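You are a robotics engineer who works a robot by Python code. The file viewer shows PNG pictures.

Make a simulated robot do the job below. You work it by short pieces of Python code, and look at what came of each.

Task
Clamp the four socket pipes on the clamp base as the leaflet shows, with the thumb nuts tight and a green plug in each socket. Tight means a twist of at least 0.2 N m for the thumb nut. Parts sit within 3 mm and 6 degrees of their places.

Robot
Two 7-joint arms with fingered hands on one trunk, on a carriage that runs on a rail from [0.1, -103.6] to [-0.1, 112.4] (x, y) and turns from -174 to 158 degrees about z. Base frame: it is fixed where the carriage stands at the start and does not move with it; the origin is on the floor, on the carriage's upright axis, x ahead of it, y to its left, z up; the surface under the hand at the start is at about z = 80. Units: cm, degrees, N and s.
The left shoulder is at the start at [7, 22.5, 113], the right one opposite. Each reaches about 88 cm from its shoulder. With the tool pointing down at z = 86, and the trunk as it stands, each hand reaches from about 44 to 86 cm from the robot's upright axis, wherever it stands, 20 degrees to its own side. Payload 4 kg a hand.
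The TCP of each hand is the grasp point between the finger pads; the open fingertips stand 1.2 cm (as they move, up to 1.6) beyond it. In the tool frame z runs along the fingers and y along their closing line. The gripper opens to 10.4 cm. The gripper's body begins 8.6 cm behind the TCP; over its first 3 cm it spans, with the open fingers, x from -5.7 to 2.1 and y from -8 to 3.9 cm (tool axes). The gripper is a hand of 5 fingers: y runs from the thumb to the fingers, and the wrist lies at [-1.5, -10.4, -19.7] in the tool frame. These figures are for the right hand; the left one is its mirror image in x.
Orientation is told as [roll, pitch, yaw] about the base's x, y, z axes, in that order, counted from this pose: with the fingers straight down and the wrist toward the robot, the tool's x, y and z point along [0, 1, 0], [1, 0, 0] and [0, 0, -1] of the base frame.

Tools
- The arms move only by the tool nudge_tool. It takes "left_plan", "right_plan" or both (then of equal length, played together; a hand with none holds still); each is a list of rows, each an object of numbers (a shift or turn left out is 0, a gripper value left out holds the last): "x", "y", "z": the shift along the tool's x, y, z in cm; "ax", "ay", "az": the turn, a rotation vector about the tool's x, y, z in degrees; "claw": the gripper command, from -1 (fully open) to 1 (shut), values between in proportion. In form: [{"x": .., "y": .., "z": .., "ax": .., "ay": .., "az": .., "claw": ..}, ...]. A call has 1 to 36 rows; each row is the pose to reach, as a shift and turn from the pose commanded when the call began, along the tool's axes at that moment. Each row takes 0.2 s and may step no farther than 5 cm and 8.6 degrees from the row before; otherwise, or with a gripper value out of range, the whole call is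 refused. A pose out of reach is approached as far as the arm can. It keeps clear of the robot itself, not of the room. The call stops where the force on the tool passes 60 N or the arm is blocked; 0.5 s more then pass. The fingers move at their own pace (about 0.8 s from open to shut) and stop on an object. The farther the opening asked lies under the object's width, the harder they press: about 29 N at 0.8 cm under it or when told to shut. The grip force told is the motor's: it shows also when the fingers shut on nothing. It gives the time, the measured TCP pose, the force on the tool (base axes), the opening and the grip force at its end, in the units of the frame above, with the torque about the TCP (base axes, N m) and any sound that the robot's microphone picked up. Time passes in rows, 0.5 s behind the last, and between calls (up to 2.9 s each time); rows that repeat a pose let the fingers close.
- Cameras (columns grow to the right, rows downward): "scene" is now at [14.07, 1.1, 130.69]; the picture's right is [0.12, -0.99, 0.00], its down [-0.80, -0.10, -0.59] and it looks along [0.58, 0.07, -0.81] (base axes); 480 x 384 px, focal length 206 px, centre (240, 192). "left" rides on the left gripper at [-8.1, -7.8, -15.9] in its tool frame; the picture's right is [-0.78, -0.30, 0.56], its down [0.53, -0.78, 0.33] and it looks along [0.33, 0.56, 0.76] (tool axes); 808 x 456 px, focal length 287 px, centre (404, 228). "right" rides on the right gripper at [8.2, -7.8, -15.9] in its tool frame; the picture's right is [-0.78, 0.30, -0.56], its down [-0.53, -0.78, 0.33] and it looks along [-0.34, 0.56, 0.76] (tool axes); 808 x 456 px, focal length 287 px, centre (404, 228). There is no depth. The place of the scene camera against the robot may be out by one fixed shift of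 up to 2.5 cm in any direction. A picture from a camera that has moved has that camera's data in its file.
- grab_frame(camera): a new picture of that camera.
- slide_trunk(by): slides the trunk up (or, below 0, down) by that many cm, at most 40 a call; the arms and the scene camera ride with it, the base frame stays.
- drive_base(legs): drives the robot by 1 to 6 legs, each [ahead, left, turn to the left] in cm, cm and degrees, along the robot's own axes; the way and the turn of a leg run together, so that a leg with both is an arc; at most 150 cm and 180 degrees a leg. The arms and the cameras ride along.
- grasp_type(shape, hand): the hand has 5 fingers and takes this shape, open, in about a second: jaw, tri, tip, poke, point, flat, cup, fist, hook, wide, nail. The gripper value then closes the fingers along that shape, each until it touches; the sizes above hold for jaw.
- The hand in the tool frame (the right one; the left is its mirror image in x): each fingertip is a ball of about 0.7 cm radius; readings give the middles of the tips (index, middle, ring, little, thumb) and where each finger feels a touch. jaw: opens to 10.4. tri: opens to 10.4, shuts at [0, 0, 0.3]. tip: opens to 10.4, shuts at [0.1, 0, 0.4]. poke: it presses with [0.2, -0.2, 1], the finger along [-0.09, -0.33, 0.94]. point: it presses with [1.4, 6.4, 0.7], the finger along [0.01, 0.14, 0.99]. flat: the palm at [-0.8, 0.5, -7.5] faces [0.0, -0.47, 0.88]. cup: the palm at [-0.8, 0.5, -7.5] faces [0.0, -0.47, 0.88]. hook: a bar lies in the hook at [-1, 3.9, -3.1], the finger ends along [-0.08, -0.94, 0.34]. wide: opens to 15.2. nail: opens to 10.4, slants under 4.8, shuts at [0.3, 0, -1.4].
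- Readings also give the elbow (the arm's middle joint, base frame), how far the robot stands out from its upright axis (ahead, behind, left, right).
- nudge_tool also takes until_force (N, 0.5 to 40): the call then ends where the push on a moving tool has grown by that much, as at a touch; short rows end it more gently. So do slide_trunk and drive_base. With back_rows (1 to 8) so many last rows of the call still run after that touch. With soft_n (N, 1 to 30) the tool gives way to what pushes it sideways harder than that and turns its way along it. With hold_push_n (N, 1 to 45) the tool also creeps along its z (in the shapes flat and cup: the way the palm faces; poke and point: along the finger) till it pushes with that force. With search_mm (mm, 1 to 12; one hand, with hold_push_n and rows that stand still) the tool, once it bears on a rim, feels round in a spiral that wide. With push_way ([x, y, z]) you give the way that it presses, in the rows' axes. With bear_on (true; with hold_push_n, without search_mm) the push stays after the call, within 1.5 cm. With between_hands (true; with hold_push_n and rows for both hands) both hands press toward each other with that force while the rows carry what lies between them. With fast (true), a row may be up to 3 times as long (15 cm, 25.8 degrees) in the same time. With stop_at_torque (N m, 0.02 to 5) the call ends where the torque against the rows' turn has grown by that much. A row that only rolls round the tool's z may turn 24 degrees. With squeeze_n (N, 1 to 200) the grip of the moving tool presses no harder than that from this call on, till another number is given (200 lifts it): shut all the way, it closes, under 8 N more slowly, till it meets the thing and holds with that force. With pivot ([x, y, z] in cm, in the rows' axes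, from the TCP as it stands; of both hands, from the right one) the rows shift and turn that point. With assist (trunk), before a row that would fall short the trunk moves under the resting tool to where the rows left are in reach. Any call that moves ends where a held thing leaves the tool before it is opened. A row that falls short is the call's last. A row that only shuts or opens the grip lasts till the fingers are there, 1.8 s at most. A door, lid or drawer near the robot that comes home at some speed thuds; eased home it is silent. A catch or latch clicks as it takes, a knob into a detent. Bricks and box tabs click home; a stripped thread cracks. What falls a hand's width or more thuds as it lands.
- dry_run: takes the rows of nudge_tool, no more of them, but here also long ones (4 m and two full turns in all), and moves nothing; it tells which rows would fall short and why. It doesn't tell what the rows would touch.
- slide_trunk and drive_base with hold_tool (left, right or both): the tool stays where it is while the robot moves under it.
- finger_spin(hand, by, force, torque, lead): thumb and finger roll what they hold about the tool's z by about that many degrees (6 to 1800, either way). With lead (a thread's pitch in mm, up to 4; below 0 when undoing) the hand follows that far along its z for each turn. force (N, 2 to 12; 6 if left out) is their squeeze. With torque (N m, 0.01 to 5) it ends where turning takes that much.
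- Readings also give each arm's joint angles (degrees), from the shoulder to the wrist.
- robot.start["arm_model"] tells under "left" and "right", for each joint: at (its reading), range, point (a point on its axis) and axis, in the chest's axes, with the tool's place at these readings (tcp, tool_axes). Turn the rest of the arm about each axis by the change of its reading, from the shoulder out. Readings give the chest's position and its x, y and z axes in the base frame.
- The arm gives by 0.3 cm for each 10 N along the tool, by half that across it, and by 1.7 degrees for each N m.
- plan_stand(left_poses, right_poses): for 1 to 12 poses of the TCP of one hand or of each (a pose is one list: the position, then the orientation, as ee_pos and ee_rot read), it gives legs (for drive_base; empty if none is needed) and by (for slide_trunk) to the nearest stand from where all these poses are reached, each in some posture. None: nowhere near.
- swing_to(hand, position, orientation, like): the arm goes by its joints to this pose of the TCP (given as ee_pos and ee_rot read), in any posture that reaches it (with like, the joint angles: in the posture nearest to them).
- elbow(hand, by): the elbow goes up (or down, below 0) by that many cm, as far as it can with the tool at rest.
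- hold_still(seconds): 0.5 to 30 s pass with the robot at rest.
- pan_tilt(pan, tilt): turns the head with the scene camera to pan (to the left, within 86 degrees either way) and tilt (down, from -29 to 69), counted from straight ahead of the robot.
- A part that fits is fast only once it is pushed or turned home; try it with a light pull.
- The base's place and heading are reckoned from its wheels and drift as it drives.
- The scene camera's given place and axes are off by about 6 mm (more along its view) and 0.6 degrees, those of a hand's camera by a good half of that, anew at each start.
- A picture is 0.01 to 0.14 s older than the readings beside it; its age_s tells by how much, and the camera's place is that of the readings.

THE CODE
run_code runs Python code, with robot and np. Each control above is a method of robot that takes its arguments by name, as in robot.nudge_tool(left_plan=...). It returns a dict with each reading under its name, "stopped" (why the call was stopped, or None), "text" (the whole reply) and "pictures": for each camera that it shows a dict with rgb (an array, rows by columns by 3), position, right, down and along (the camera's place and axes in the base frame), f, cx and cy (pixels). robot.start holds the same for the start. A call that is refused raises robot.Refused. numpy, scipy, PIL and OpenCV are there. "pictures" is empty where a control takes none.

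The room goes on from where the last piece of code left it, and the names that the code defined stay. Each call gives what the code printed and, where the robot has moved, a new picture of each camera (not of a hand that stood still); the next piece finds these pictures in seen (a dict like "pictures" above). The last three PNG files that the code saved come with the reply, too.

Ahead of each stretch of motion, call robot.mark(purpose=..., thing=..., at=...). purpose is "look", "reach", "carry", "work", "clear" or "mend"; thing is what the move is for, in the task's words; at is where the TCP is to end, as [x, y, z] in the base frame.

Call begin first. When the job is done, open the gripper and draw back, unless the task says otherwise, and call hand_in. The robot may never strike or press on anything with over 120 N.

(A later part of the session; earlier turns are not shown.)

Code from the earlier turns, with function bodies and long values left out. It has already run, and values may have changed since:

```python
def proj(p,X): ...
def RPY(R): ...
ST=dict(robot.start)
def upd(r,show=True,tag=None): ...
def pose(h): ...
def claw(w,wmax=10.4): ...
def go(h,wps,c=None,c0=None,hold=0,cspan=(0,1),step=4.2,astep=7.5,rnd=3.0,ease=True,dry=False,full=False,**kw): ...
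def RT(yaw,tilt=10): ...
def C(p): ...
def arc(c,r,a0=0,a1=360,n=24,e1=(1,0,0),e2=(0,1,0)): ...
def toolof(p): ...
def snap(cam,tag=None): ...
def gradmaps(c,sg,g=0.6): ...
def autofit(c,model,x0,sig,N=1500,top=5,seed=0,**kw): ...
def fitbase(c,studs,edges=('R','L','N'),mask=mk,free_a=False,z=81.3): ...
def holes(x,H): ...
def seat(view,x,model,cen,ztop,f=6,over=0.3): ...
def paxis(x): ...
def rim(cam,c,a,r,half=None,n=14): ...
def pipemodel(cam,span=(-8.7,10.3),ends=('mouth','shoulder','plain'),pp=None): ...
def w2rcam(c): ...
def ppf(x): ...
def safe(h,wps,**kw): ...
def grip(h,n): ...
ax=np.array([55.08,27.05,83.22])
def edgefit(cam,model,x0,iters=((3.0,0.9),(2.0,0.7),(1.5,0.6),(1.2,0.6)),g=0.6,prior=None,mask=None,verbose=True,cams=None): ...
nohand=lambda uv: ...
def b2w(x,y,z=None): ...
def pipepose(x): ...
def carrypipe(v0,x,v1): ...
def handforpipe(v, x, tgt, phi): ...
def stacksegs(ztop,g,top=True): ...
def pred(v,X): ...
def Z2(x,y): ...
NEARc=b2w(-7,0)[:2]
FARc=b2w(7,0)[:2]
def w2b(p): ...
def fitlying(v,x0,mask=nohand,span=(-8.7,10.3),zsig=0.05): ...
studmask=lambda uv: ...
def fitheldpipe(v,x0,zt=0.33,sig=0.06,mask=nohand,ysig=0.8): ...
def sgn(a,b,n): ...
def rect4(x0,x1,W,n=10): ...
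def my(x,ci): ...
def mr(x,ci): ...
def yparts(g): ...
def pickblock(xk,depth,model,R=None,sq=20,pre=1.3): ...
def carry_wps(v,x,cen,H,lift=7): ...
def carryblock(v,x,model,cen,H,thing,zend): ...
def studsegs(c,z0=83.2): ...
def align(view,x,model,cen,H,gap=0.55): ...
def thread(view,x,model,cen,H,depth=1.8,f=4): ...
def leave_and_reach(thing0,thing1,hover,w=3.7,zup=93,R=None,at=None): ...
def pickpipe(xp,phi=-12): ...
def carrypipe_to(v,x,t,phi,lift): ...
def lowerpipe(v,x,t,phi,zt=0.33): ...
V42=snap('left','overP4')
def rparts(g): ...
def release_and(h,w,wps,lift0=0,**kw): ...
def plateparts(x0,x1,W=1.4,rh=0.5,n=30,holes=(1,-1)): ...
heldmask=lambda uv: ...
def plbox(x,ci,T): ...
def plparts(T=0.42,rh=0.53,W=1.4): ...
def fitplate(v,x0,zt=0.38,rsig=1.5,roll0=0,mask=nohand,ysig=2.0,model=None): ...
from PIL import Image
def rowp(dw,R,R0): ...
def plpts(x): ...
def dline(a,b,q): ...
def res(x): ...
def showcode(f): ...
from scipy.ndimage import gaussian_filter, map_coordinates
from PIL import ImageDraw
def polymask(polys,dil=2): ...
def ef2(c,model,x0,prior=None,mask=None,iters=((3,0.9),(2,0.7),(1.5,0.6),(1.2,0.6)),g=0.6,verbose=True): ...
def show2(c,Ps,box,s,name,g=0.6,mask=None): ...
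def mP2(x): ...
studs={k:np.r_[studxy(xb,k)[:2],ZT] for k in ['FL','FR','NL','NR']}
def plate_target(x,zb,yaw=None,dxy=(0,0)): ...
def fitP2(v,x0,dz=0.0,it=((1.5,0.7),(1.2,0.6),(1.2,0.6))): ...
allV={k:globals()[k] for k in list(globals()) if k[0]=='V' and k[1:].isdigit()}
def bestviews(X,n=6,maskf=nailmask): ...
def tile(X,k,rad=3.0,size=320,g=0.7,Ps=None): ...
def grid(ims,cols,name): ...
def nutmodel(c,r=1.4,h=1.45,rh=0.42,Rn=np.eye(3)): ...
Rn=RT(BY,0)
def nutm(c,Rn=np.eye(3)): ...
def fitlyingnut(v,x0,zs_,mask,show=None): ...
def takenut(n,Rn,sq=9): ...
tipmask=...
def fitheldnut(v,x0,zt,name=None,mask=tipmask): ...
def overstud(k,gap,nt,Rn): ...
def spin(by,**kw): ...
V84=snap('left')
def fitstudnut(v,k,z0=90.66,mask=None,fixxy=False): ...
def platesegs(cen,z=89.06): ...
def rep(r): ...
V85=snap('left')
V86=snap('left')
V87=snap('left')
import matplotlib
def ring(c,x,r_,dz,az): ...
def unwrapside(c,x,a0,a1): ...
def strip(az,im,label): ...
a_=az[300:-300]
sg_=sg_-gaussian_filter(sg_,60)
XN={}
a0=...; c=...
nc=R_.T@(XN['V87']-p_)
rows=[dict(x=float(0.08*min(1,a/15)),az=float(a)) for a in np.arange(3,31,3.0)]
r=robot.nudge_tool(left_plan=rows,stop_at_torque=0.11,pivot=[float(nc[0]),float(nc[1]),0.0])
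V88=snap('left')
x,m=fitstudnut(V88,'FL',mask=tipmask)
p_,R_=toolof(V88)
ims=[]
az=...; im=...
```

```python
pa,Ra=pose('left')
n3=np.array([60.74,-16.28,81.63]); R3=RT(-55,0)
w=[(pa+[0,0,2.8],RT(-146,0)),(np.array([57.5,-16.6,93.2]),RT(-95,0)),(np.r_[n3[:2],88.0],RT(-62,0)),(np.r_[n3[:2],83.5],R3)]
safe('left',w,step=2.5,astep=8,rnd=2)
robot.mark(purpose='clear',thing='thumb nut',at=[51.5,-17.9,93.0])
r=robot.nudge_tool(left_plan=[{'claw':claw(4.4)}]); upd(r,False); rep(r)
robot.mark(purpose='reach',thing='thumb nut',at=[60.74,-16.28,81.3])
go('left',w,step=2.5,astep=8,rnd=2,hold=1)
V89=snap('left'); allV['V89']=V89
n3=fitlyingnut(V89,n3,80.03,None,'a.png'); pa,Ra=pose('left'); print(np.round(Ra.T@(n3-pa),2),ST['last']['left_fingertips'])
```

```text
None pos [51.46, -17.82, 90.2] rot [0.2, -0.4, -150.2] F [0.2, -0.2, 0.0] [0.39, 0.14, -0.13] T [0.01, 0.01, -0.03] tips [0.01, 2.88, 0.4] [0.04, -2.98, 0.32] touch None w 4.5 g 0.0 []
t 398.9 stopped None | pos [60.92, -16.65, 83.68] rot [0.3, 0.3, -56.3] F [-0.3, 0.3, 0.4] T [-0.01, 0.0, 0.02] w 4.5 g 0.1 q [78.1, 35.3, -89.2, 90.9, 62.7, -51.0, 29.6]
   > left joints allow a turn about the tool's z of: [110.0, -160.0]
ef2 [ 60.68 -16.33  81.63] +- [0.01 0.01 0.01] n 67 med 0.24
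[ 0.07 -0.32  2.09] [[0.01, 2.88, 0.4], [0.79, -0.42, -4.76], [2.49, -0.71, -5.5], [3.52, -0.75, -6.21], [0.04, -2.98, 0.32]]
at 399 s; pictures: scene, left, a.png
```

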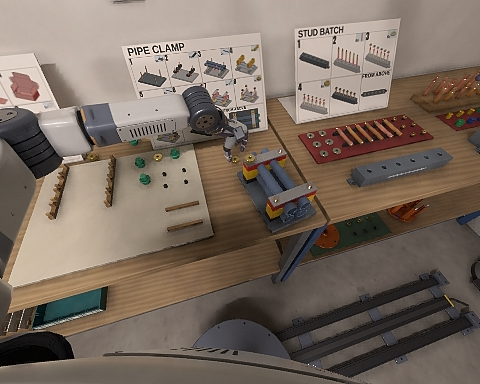

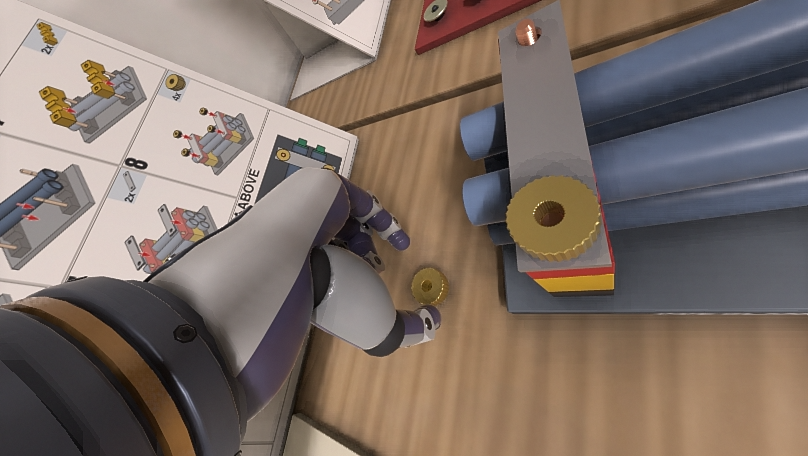

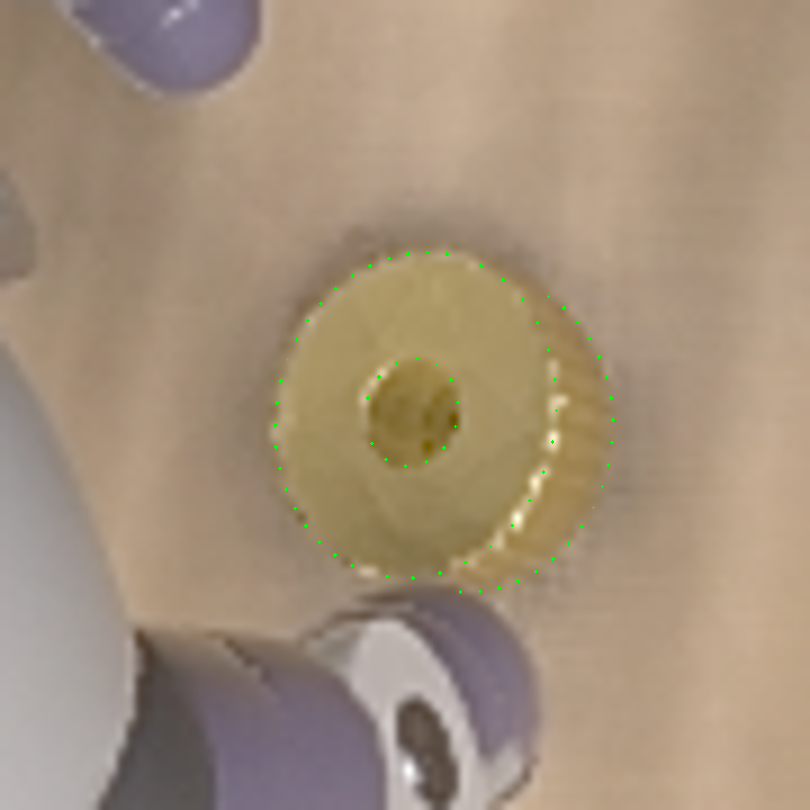

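```python
def takenut(n,sq=9,dz=-0.28):
    pa,Ra=pose('left'); Rv=RT(RPY(Ra)[2],0)
    tg=np.r_[n[:2],n[2]+dz]-Rv@np.array([-0.02,0.03,0])
    go('left',[(np.r_[tg[:2],pa[2]-0.5],Rv),(tg,Rv)],step=0.7,rnd=0.4)
    r=robot.nudge_tool(left_plan=[{'claw':1.0}],squeeze_n=sq); upd(r,False); rep(r)
    v=snap('left'); pa,Ra=pose('left'); zt=pa[2]-n[2]
    xn,m=fitheldnut(v,np.r_[n,0,0],zt)
    return v,xn,zt,Ra.T@(xn[:3]-pa),m
V90,xn,zt,nt,m=takenut(n3)
show2(C(V90),m(xn)[0],(360,220,470,330),8,'b.png')
assert 1.9<ST['left_width']<2.5 and abs(xn[3])<8 and abs(xn[4])<8
pa,Ra=pose('left')
tg=overstud('FR',1.7,nt,Rn)
w=[(pa+[0,0,8.0],RT(-48,0)),(np.array([58.5,-20.5,93.8]),RT(-25,0)),(tg,Rn)]
safe('left',w,step=2.8,rnd=2.5)
robot.mark(purpose='carry',thing='thumb nut',at=[float(a) for a in overstud('FR',0,nt,Rn)])
go('left',w,step=2.8,rnd=2.5,hold=1)
V91=snap('left'); pa,Ra=pose('left')
xn,m=fitheldnut(V91,np.r_[pa+Ra@nt,0,0],zt)
show2(C(V91),[m(xn)[0],np.concatenate([arc(studs[k],0.32)[0] for k in studs]),platesegs(FARc)],(375,225,485,335),11,'a.png')
```

```text
t 400.2 stopped None | pos [60.79, -16.37, 81.22] rot [-0.2, 0.1, -56.3] F [0.8, 0.2, -0.1] T [0.01, 0.03, -0.03] w 4.5 g 0.1 q [76.6, 35.6, -90.9, 90.4, 61.1, -47.9, 30.4]
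   > left joints allow a turn about the tool's z of: [100.0, -160.0]
None pos [60.79, -16.35, 81.22] rot [-0.2, 0.1, -56.3] F [-1.2, -0.3, -0.4] [-0.02, -0.06, 0.15] T [0.01, 0.02, -0.06] tips [-0.05, 1.71, 0.34] [-0.09, -2.02, 0.25] touch [[0.04, 1.26, 0.46], None, None, None, [0.13, -1.5, 0.21]] w 2.46 g 5.6 []
ef2 [ 60.84 -16.17  81.63  -0.67   2.95] +- [0.02 0.01 0.02 1.47 0.61] n 48 med 0.25
  in tool [ 0.06 -0.07 -0.31]
t 404.9 stopped None | pos [52.76, -27.6, 92.72] rot [-0.1, -0.2, 8.5] F [0.6, 0.1, -0.7] T [-0.01, -0.02, 0.02] w 2.48 g 3.6 q [86.6, 2.4, -87.3, 80.7, 50.4, -103.2, 104.7]
   > left_touch: [[0.02, 1.21, 0.46], -, -, -, [0.15, -1.46, 0.27]]
   > left joints allow a turn about the tool's z of: [170.0, -60.0]
ef2 [ 52.59 -27.59  93.04  -0.04   0.  ] +- [0.02 0.02 0.03 0.71 1.41] n 49 med 0.21
  in tool [-0.02 -0.09 -0.3 ]
at 405 s; pictures: scene, left, b.png, a.png
```

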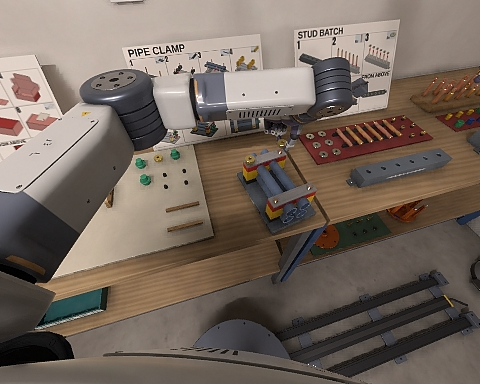

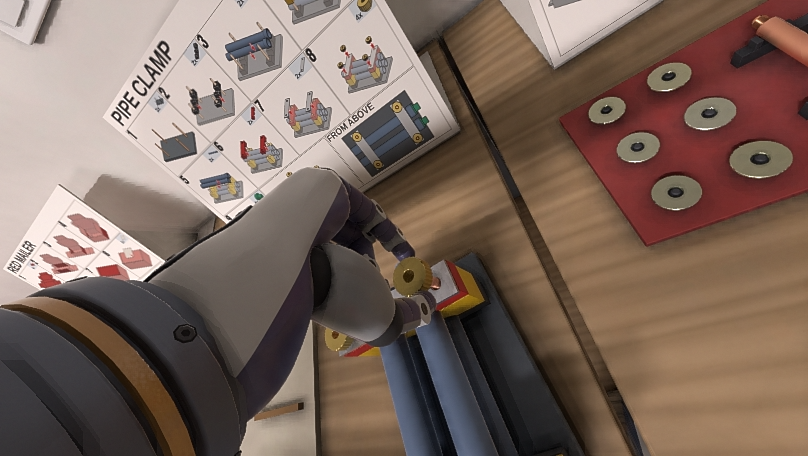

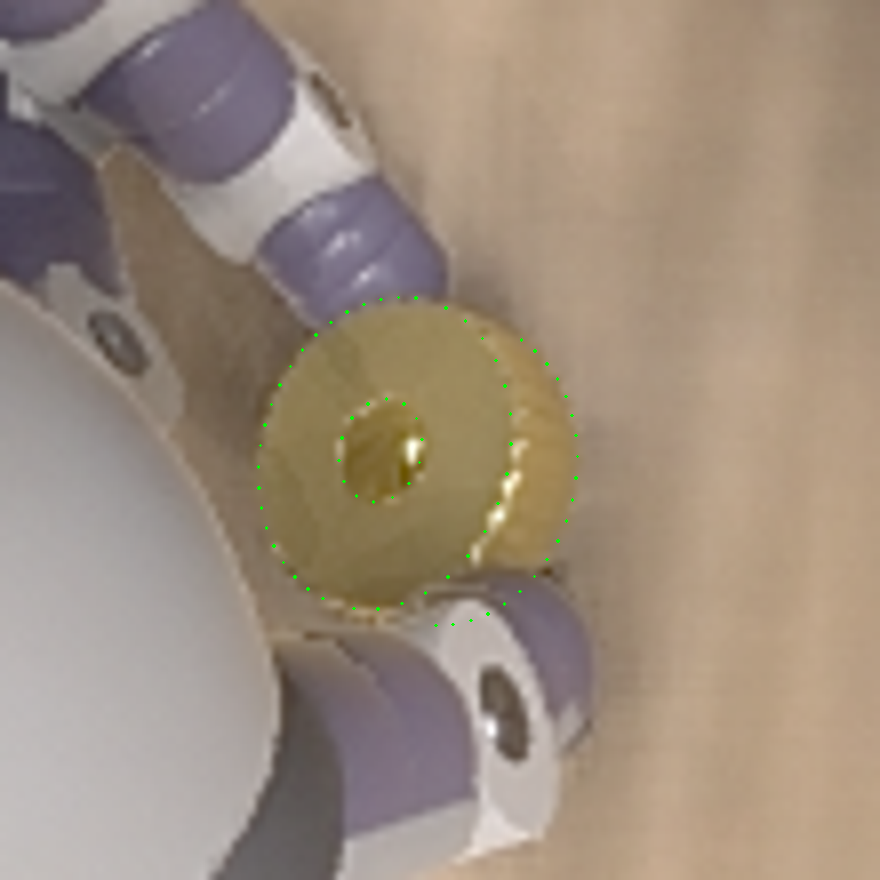

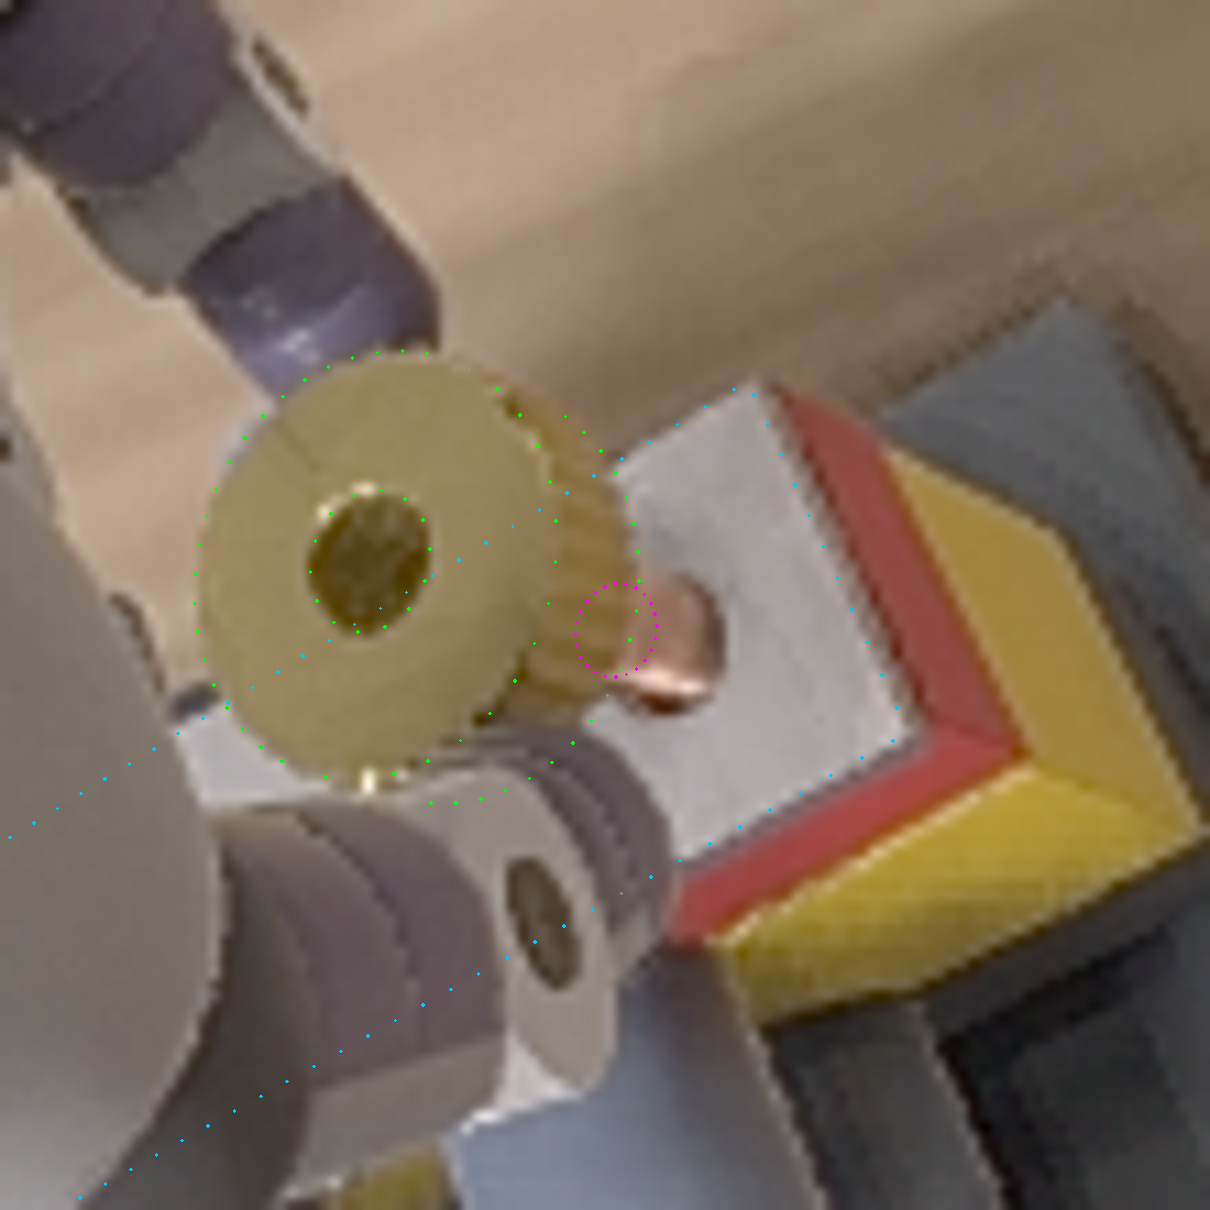

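```python
def setnut(k,xn,off=(0,0),extra=0.22):
    pa,Ra=pose('left')
    d=studs[k][:2]+off-xn[:2]; D=xn[2]-91.12+extra
    zs_=[0.45,1.0]+list(np.linspace(D-0.8,D,5)); fs=[0.6,1,1,1,1,1,1]
    rows=[rowp([d[0]*f,d[1]*f,-z],Ra,Ra) for f,z in zip(fs,zs_)]
    r=robot.nudge_tool(left_plan=rows,until_force=3.0); upd(r,False); rep(r)
    v=snap('left'); pa,Ra=pose('left')
    xn,m=fitheldnut(v,np.r_[pa+Ra@nt,0,0],zt); print('rel stud',np.round(xn[:3]-studs[k],2))
    show2(C(v),[m(xn)[0],np.concatenate([arc(studs[k],0.32)[0] for k in studs]),platesegs(FARc if k[0]=='F' else NEARc)],(375,225,485,335),11,'a.png')
    return v,xn
V92,xn=setnut('FR',xn)
```

```text
stopped in row 7 (left hand): the force on the tool changed by as much as was asked; the commanded pose now lies on the row's line, as far along as the tool got pos [53.01, -27.49, 90.89] rot [-0.2, -0.2, 8.3] F [-0.7, -0.6, 0.1] None T [0.0, -0.01, -0.01] tips [-0.12, 1.75, 0.36] [-0.06, -2.01, 0.28] touch [[-0.02, 1.22, 0.42], None, None, None, [0.12, -1.54, 0.3]] w 2.39 g 5.4 []
ef2 [ 52.87 -27.53  91.1   -0.94   0.64] +- [0.02 0.02 0.03 0.79 1.19] n 51 med 0.21
  in tool [ 0.02 -0.1  -0.3 ]
rel stud [ 0.06 -0.02  1.38]
at 407 s; pictures: scene, left, a.png
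```

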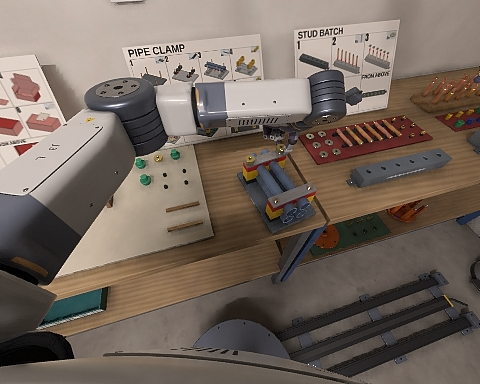

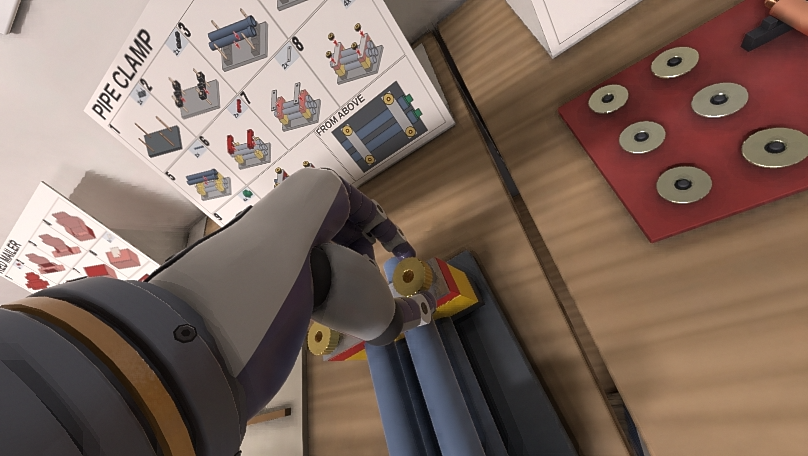

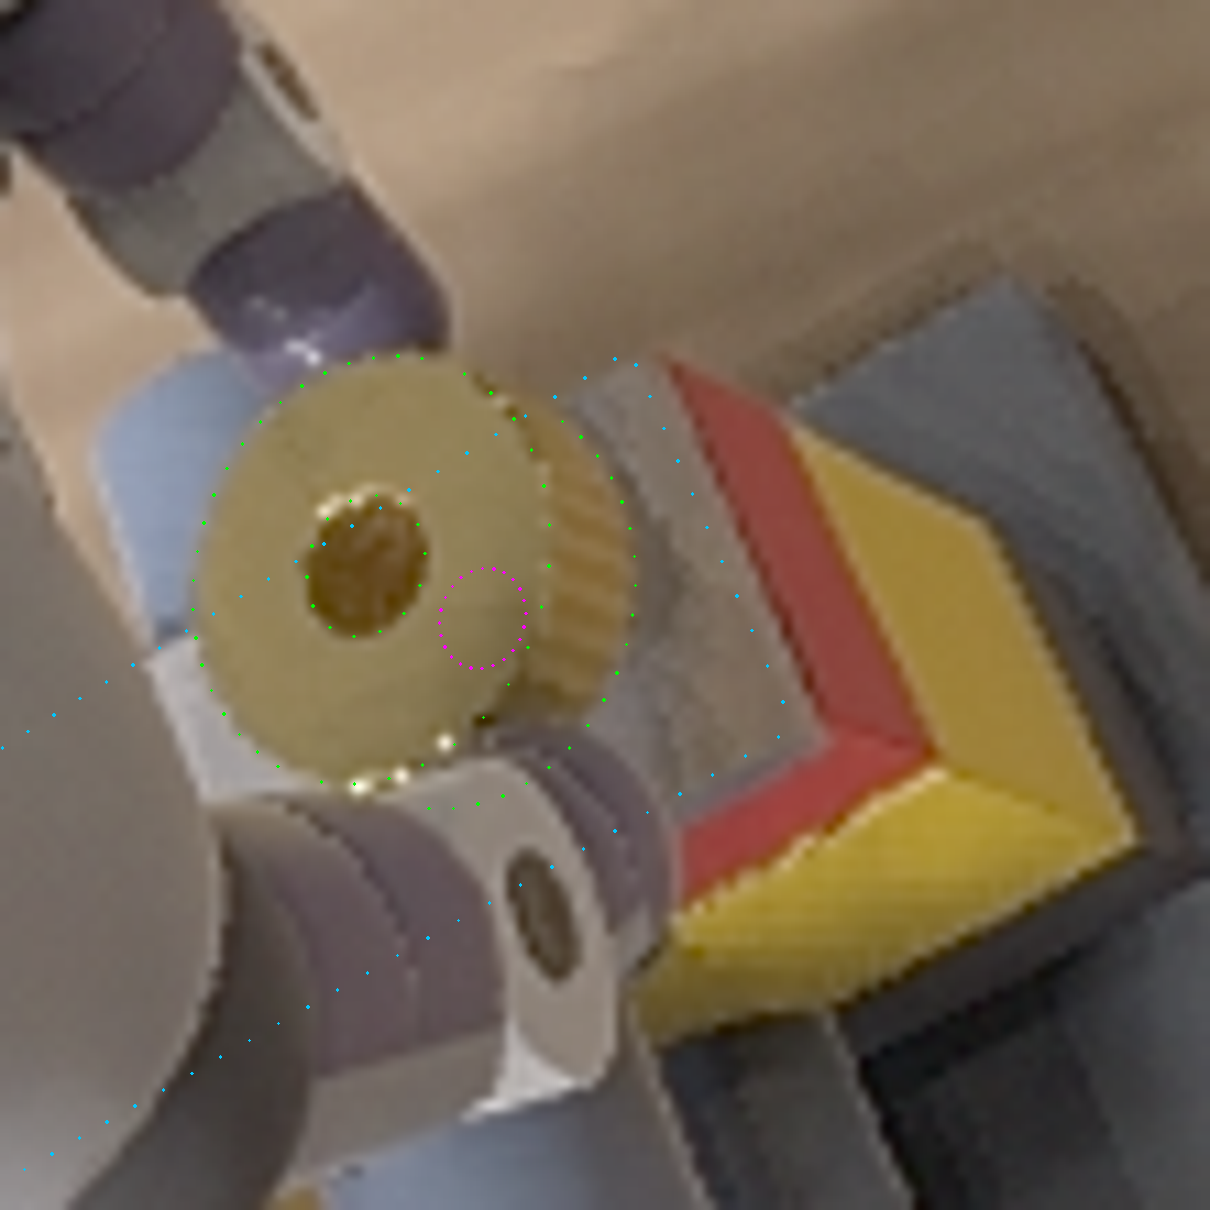

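```python
robot.mark(purpose='work',thing='thumb nut',at=[52.85,-27.5,90.3])
r=spin(1080,lead=1.25,torque=0.08,force=6)
V93=snap('left'); pa,Ra=pose('left'); print(np.round(pa,2))
x,m=fitstudnut(V93,'FR',90.8,fixxy=True,mask=tipmask); print(np.round(Ra.T@(x-pa),2))
show2(C(V93),[m(x)[0],np.concatenate([arc(studs[k],0.32)[0] for k in studs]),platesegs(FARc)],(375,225,485,335),11,'a.png')
```

```text
clock: 464.4
left_ee_pos: [53.08, -27.48, 90.44]
left_ee_rot: [-0.1, -0.1, 8.3]
left_wrist_force: [0.9, 0.9, -0.3]
left_ft_torque: [-0.01, 0.01, 0.0]
left_width: 3.32
left_grip_force: 0.0
left_fingertips: [[-0.1, 2.08, 0.47], [0.78, -0.34, -4.87], [2.49, -0.59, -5.7], [3.58, -0.66, -6.37], [-0.05, -2.5, 0.26]]
fingers rolled: 1078.0
strokes: 29
[ 53.05 -27.52  90.48]
ef2 [ 52.96 -27.51  90.61] +- [0.02 0.02 0.04] n 52 med 0.19
[ 0.02 -0.09 -0.13]
at 464 s; pictures: scene, left, a.png
```

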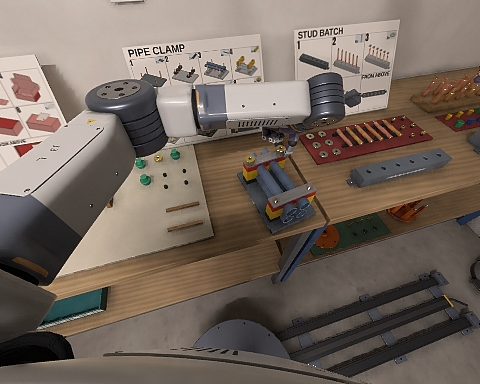

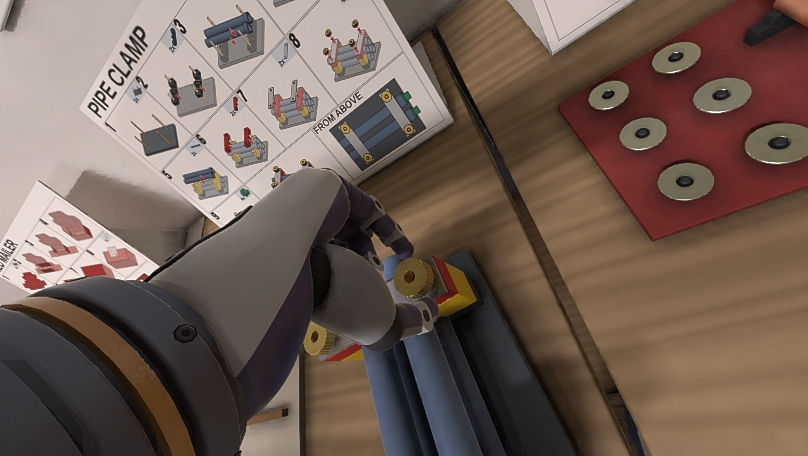

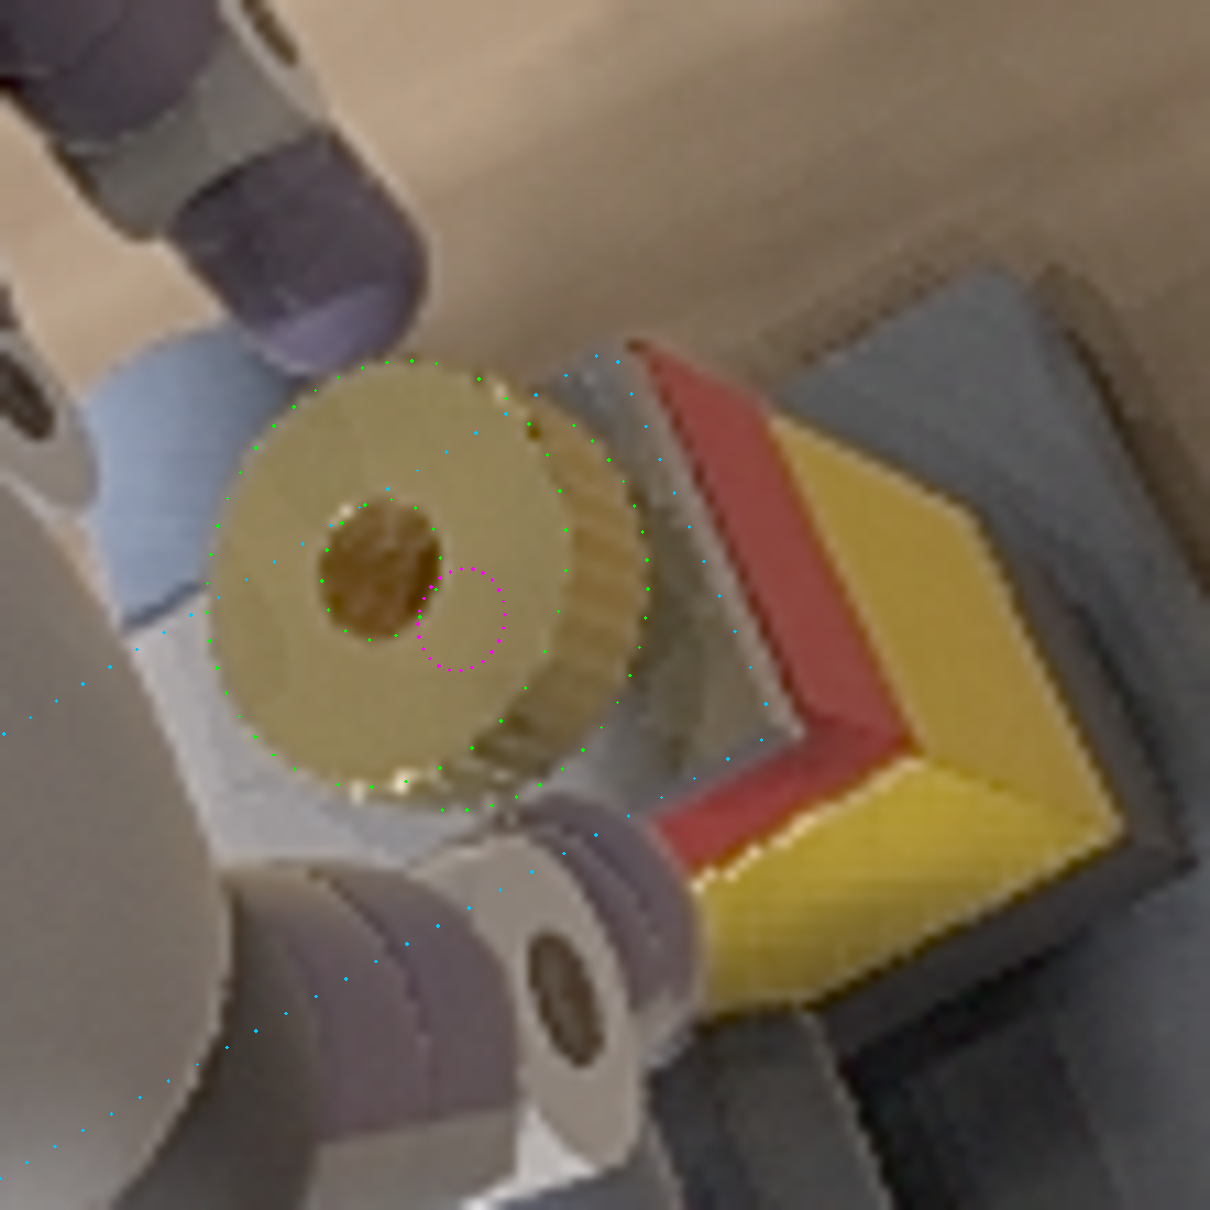

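```python
r=spin(720,lead=1.25,torque=0.08,force=6)
V94=snap('left'); pa,Ra=pose('left'); print(np.round(pa,2))
x,m=fitstudnut(V94,'FR',90.66,mask=tipmask); print(np.round(Ra.T@(x-pa),2))
show2(C(V94),[m(x)[0],np.concatenate([arc(studs[k],0.32)[0] for k in studs]),platesegs(FARc)],(375,225,485,335),11,'a.png')
```

```text
clock: 477.7
left_ee_pos: [53.03, -27.44, 90.39]
left_ee_rot: [-0.1, -0.1, 8.3]
left_wrist_force: [-0.9, -0.4, 0.0]
left_mean force: [-0.27, 0.03, 0.06]
left_ft_torque: [0.01, 0.0, 0.0]
left_width: 2.63
left_grip_force: 0.0
left_fingertips: [[-1.09, 1.94, 0.4], [0.89, -0.32, -5.06], [2.6, -0.71, -5.78], [3.62, -0.78, -6.53], [0.98, -2.12, 0.31]]
fingers rolled: 184.0
strokes: 5
stopped: the twist at the wrist rose to the torque asked for
[ 53.02 -27.5   90.39]
ef2 [ 52.89 -27.57  90.66] +- [0.01 0.01 0.01] n 51 med 0.3
[-0.05 -0.14 -0.27]
at 478 s; pictures: scene, left, a.png
```

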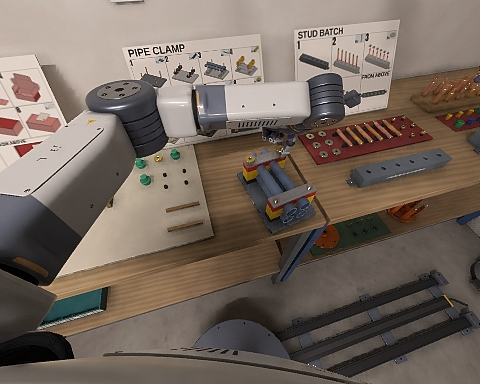

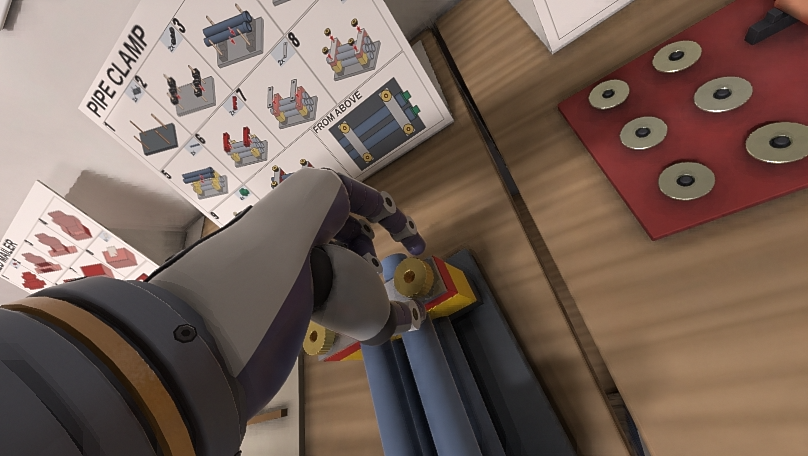

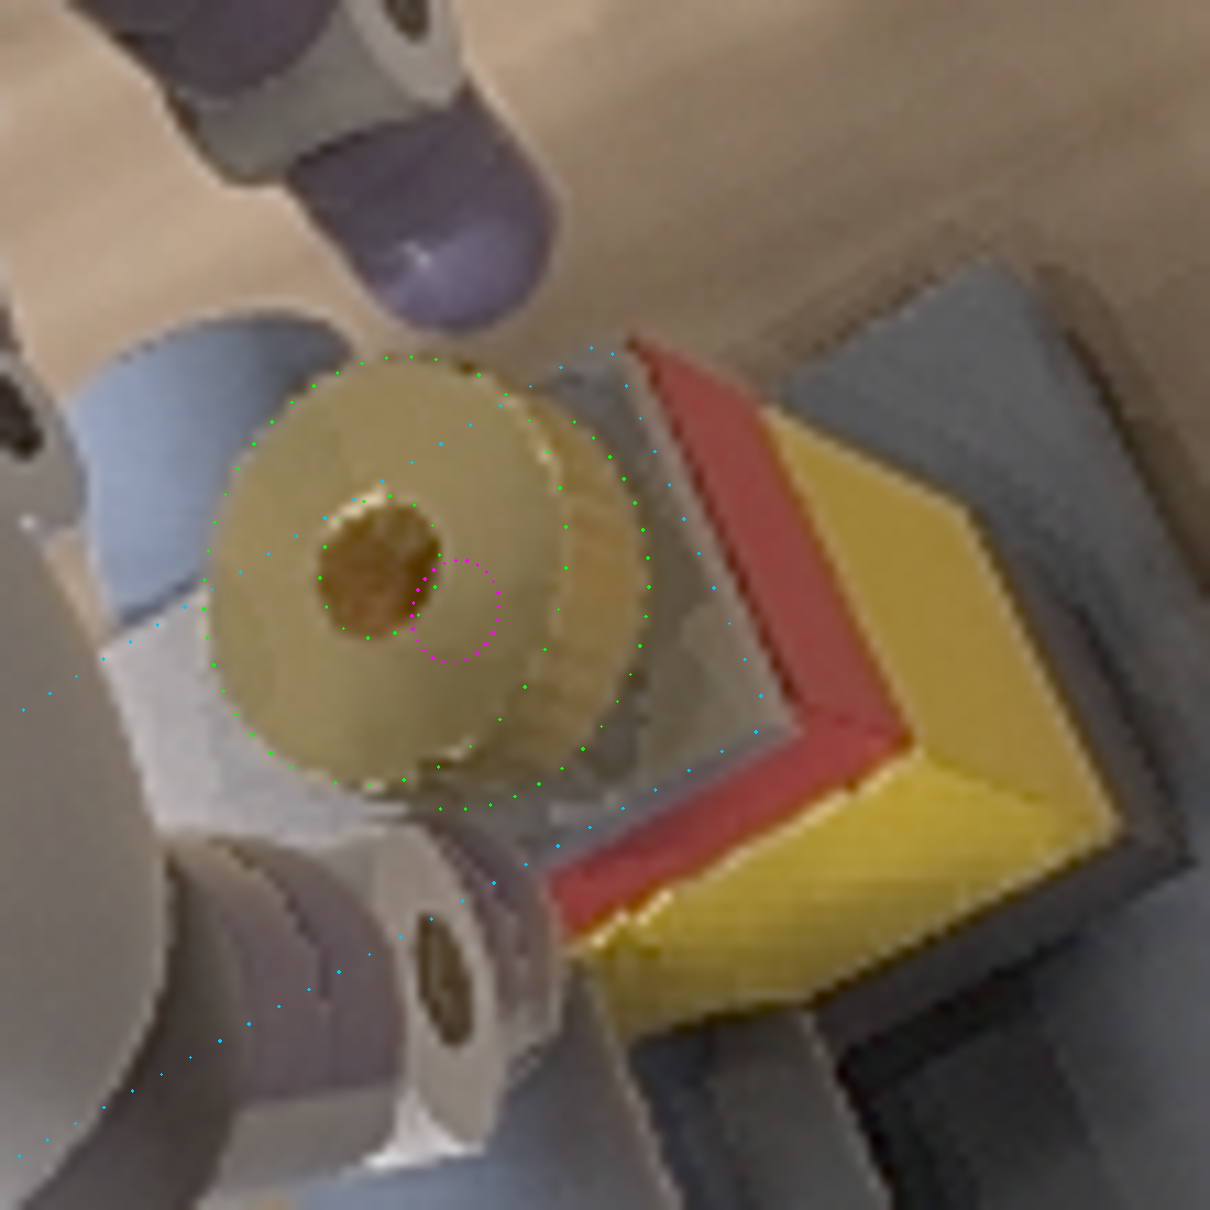

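```python
def regripnut(x,zg=90.3):
    pa,Ra=pose('left'); d=Ra.T@(np.r_[x[:2],zg]-pa)-np.array([-0.04,0.0,0])
    row=dict(x=float(d[0]),y=float(d[1]),z=float(d[2]))
    r=robot.nudge_tool(left_plan=[dict(row,claw=claw(3.6)),dict(row,claw=claw(3.6)),dict(row,claw=1.0),dict(row,claw=1.0)],squeeze_n=200); upd(r,False); rep(r)
    v=snap('left'); pa,Ra=pose('left')
    return v
V95=regripnut(x)
x,m=fitstudnut(V95,'FR',90.66,mask=tipmask); pa,Ra=pose('left'); nc=Ra.T@(x-pa); print(np.round(nc,2))
show2(C(V95),[m(x)[0]],(375,225,485,335),9,'a.png')
```

```text
None pos [52.82, -27.56, 90.18] rot [-0.1, -0.2, 8.3] F [-1.8, -0.4, -0.4] [-0.52, -0.02, -0.01] T [0.03, -0.01, -0.03] tips [0.0, 1.71, 0.29] [0.09, -1.8, 0.29] touch [[-0.01, 1.29, 0.41], None, None, None, [-0.01, -1.31, 0.26]] w 1.8 g 29.3 []
ef2 [ 52.93 -27.5   90.66] +- [0.01 0.01 0.01] n 50 med 0.19
[ 0.05  0.05 -0.22]
at 480 s; pictures: scene, left, a.png
```

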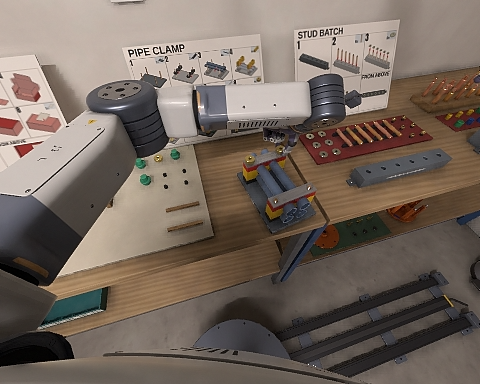

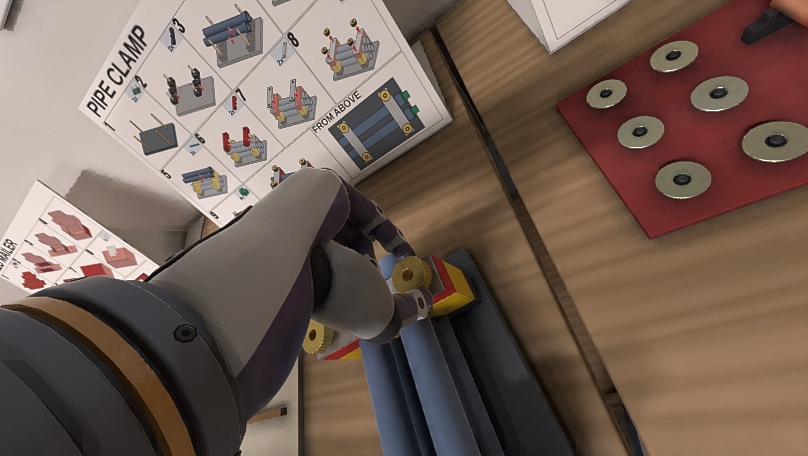

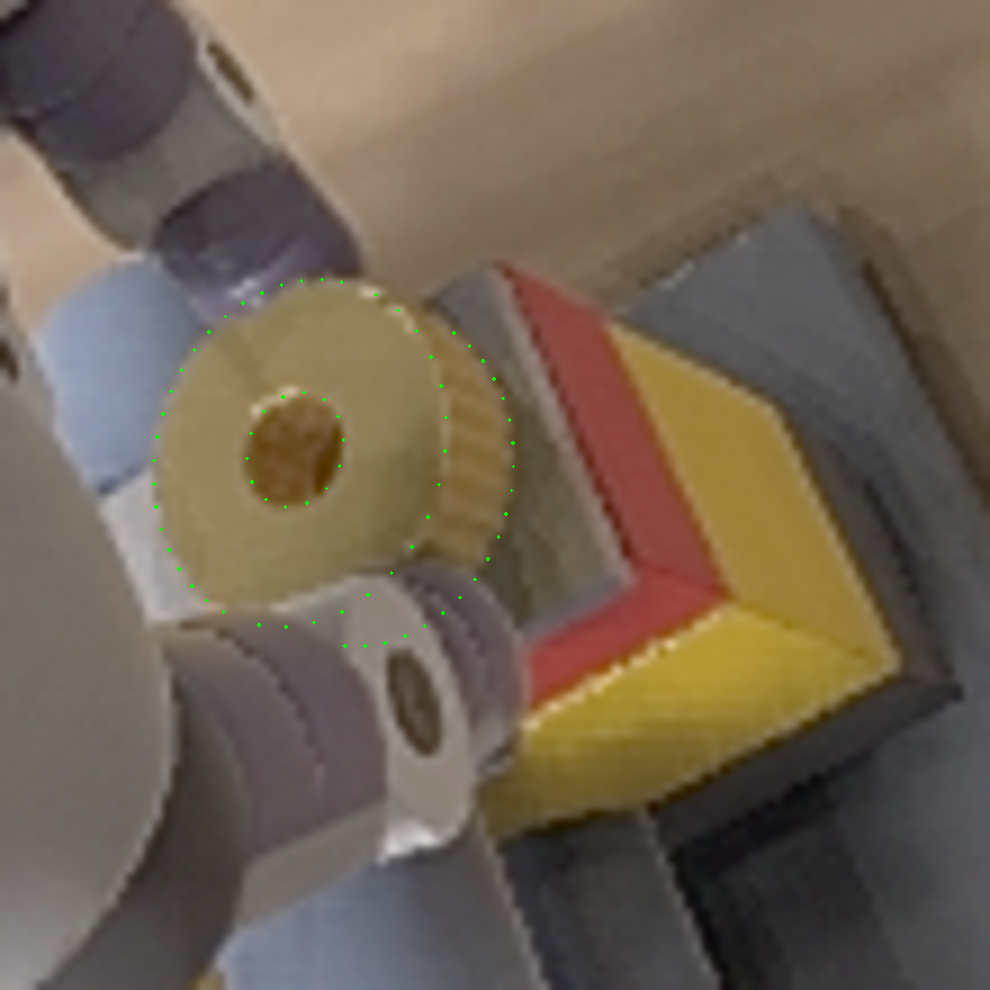

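```python
def tighten(nc,ang=100,tq=0.28,st=5.0):
    rows=[dict(az=float(a)) for a in np.arange(st,ang+0.1,st)]
    t=robot.dry_run(left_plan=rows)['text']
    if 'every row is in reach' not in t: print(t); return
    r=robot.nudge_tool(left_plan=rows,stop_at_torque=tq,pivot=[float(nc[0]),float(nc[1]),0.0]); upd(r,False); rep(r)
    return r
r=tighten(nc*0.5)
V96=snap('left')
show2(C(V96),[],(360,210,490,340),8,'a.png')
```

```text
stopped in row 13 (left hand): the torque grew by the amount asked; the commanded pose is now the measured one pos [52.86, -27.44, 90.22] rot [0.2, -0.3, -52.6] F [-0.6, 1.3, 0.9] None T [0.02, -0.03, 0.23] tips [-0.16, 1.7, 0.41] [-0.21, -1.74, 0.31] touch [[-0.07, 1.43, 0.36], None, None, None, [-0.11, -1.25, 0.32]] w 1.85 g 28.9 ['stopped in row 13 (left hand): the torque grew by the amount asked; the commanded pose is now the measured one']
at 486 s; pictures: scene, left, a.png
```

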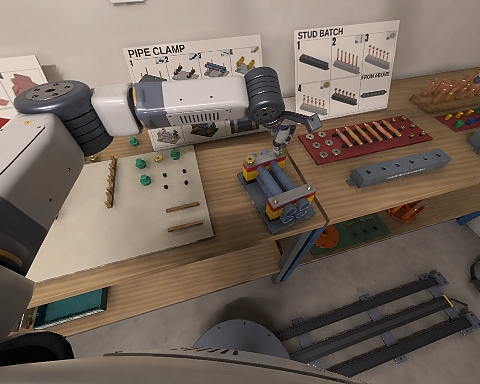

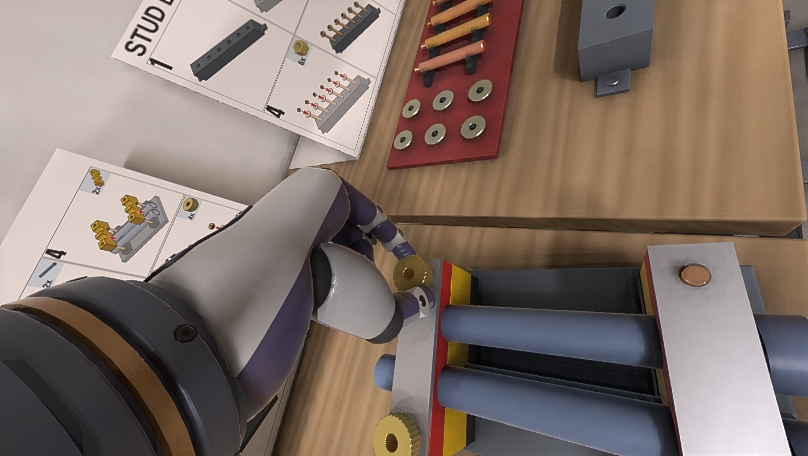

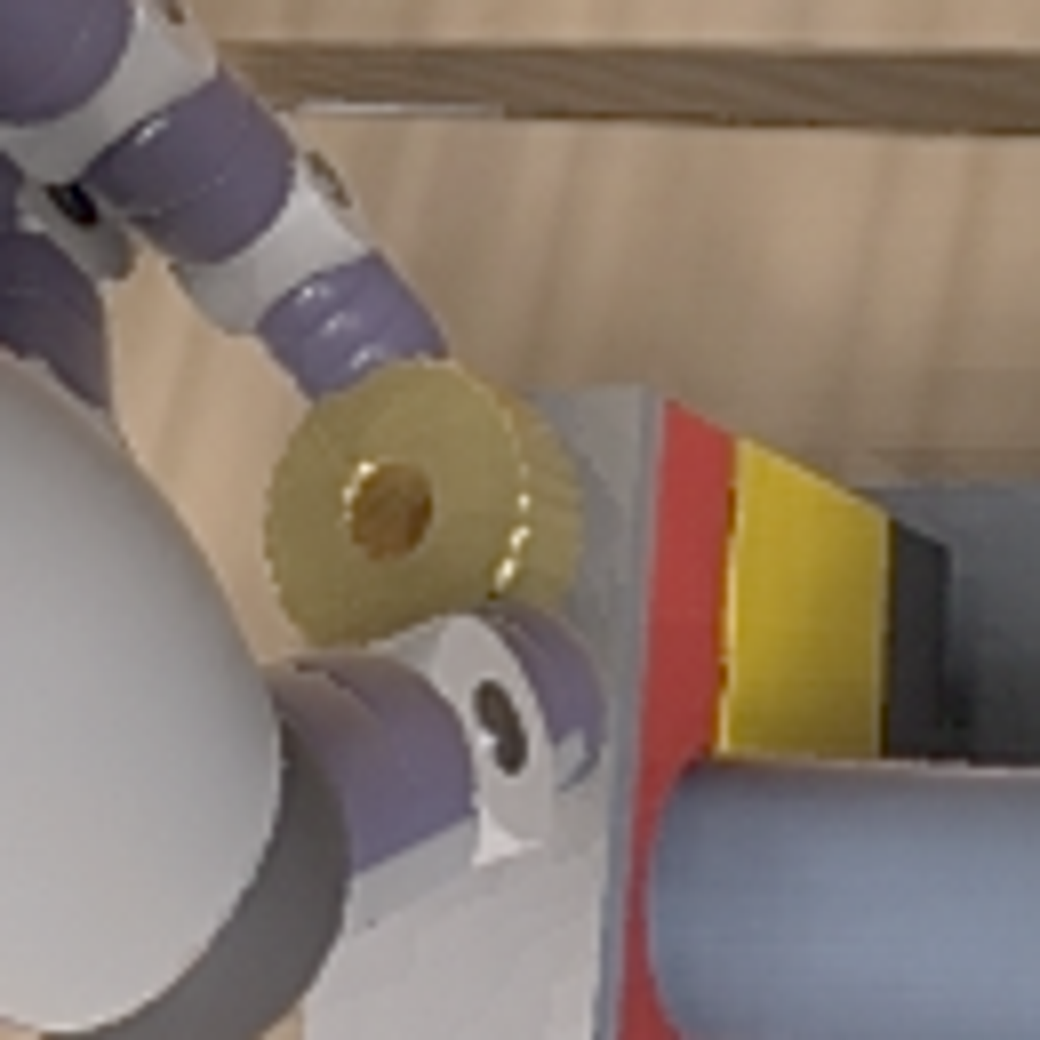

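```python
r=tighten(nc*0.5,ang=20,tq=0.12,st=4.0)
```

```text
stopped in row 5 (left hand): the torque grew by the amount asked; the commanded pose is now the measured one pos [52.88, -27.45, 90.22] rot [0.3, -0.4, -71.8] F [-1.4, 0.7, 0.1] None T [0.0, -0.01, 0.31] tips [-0.16, 1.7, 0.41] [-0.21, -1.74, 0.31] touch [[-0.07, 1.34, 0.52], None, None, None, [-0.16, -1.28, 0.34]] w 1.82 g 29.0 ['stopped in row 5 (left hand): the torque grew by the amount asked; the commanded pose is now the measured one']
at 488 s; pictures: scene, left
```

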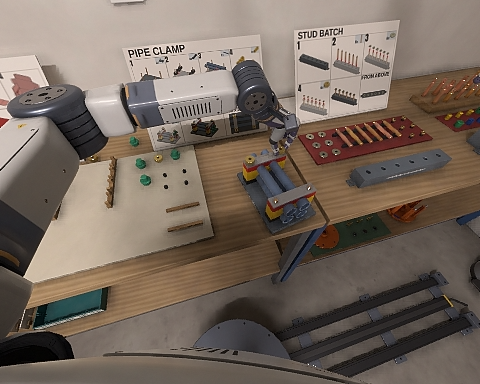

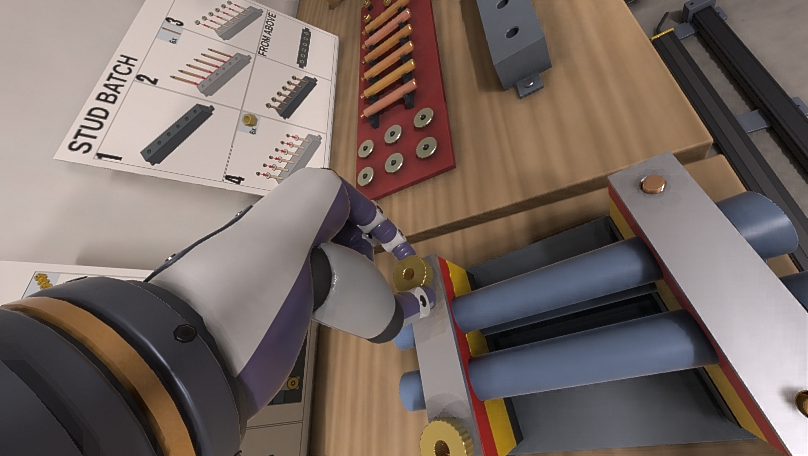

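```python
pa,Ra=pose('left')
n1=np.array([67.87,7.75,82.42]); R1=RT(-8,0)
w=[(pa+[0,0,3.2],RT(-70,0)),(np.array([60.5,-12.0,95.0]),RT(-42,0)),(np.array([67.3,6.0,91.0]),RT(-12,0)),(np.r_[n1[:2],87.0],R1),(np.r_[n1[:2],84.35],R1)]
safe('left',w,step=3.8,astep=8,rnd=2.5)
robot.mark(purpose='clear',thing='thumb nut',at=[52.9,-27.45,93.4])
r=robot.nudge_tool(left_plan=[{'claw':claw(4.4)}]); upd(r,False); rep(r)
robot.mark(purpose='reach',thing='thumb nut',at=[67.87,7.75,82.1])
go('left',w,step=3.8,astep=8,rnd=2.5,hold=1)
V97=snap('left'); allV['V97']=V97
n1=fitlyingnut(V97,n1,80.82,None,'a.png'); pa,Ra=pose('left'); print(np.round(Ra.T@(n1-pa),2),ST['last']['left_fingertips'])
```

```text
None pos [52.89, -27.45, 90.22] rot [0.4, -0.4, -72.4] F [-0.3, 0.2, -0.7] [-0.2, 0.08, -0.14] T [0.01, 0.02, -0.01] tips [-0.07, 2.82, 0.36] [-0.05, -3.01, 0.26] touch None w 4.44 g 0.0 []
t 493.1 stopped None | pos [67.62, 7.79, 84.35] rot [-0.1, 0.1, -7.8] F [-0.1, -0.9, -0.1] T [-0.01, 0.03, 0.01] w 4.44 g 0.1 q [76.5, 62.7, -88.9, 103.7, 47.2, -63.0, 67.7]
   > left joints allow a turn about the tool's z of: [200.0, -130.0]
ef2 [67.86  7.92 82.42] +- [0.01 0.01 0.01] n 68 med 0.16
[0.11 0.24 1.98] [[-0.07, 2.82, 0.36], [0.87, -0.39, -4.7], [2.49, -0.66, -5.47], [3.56, -0.83, -6.17], [-0.05, -3.01, 0.26]]
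at 493 s; pictures: scene, left, a.png
```

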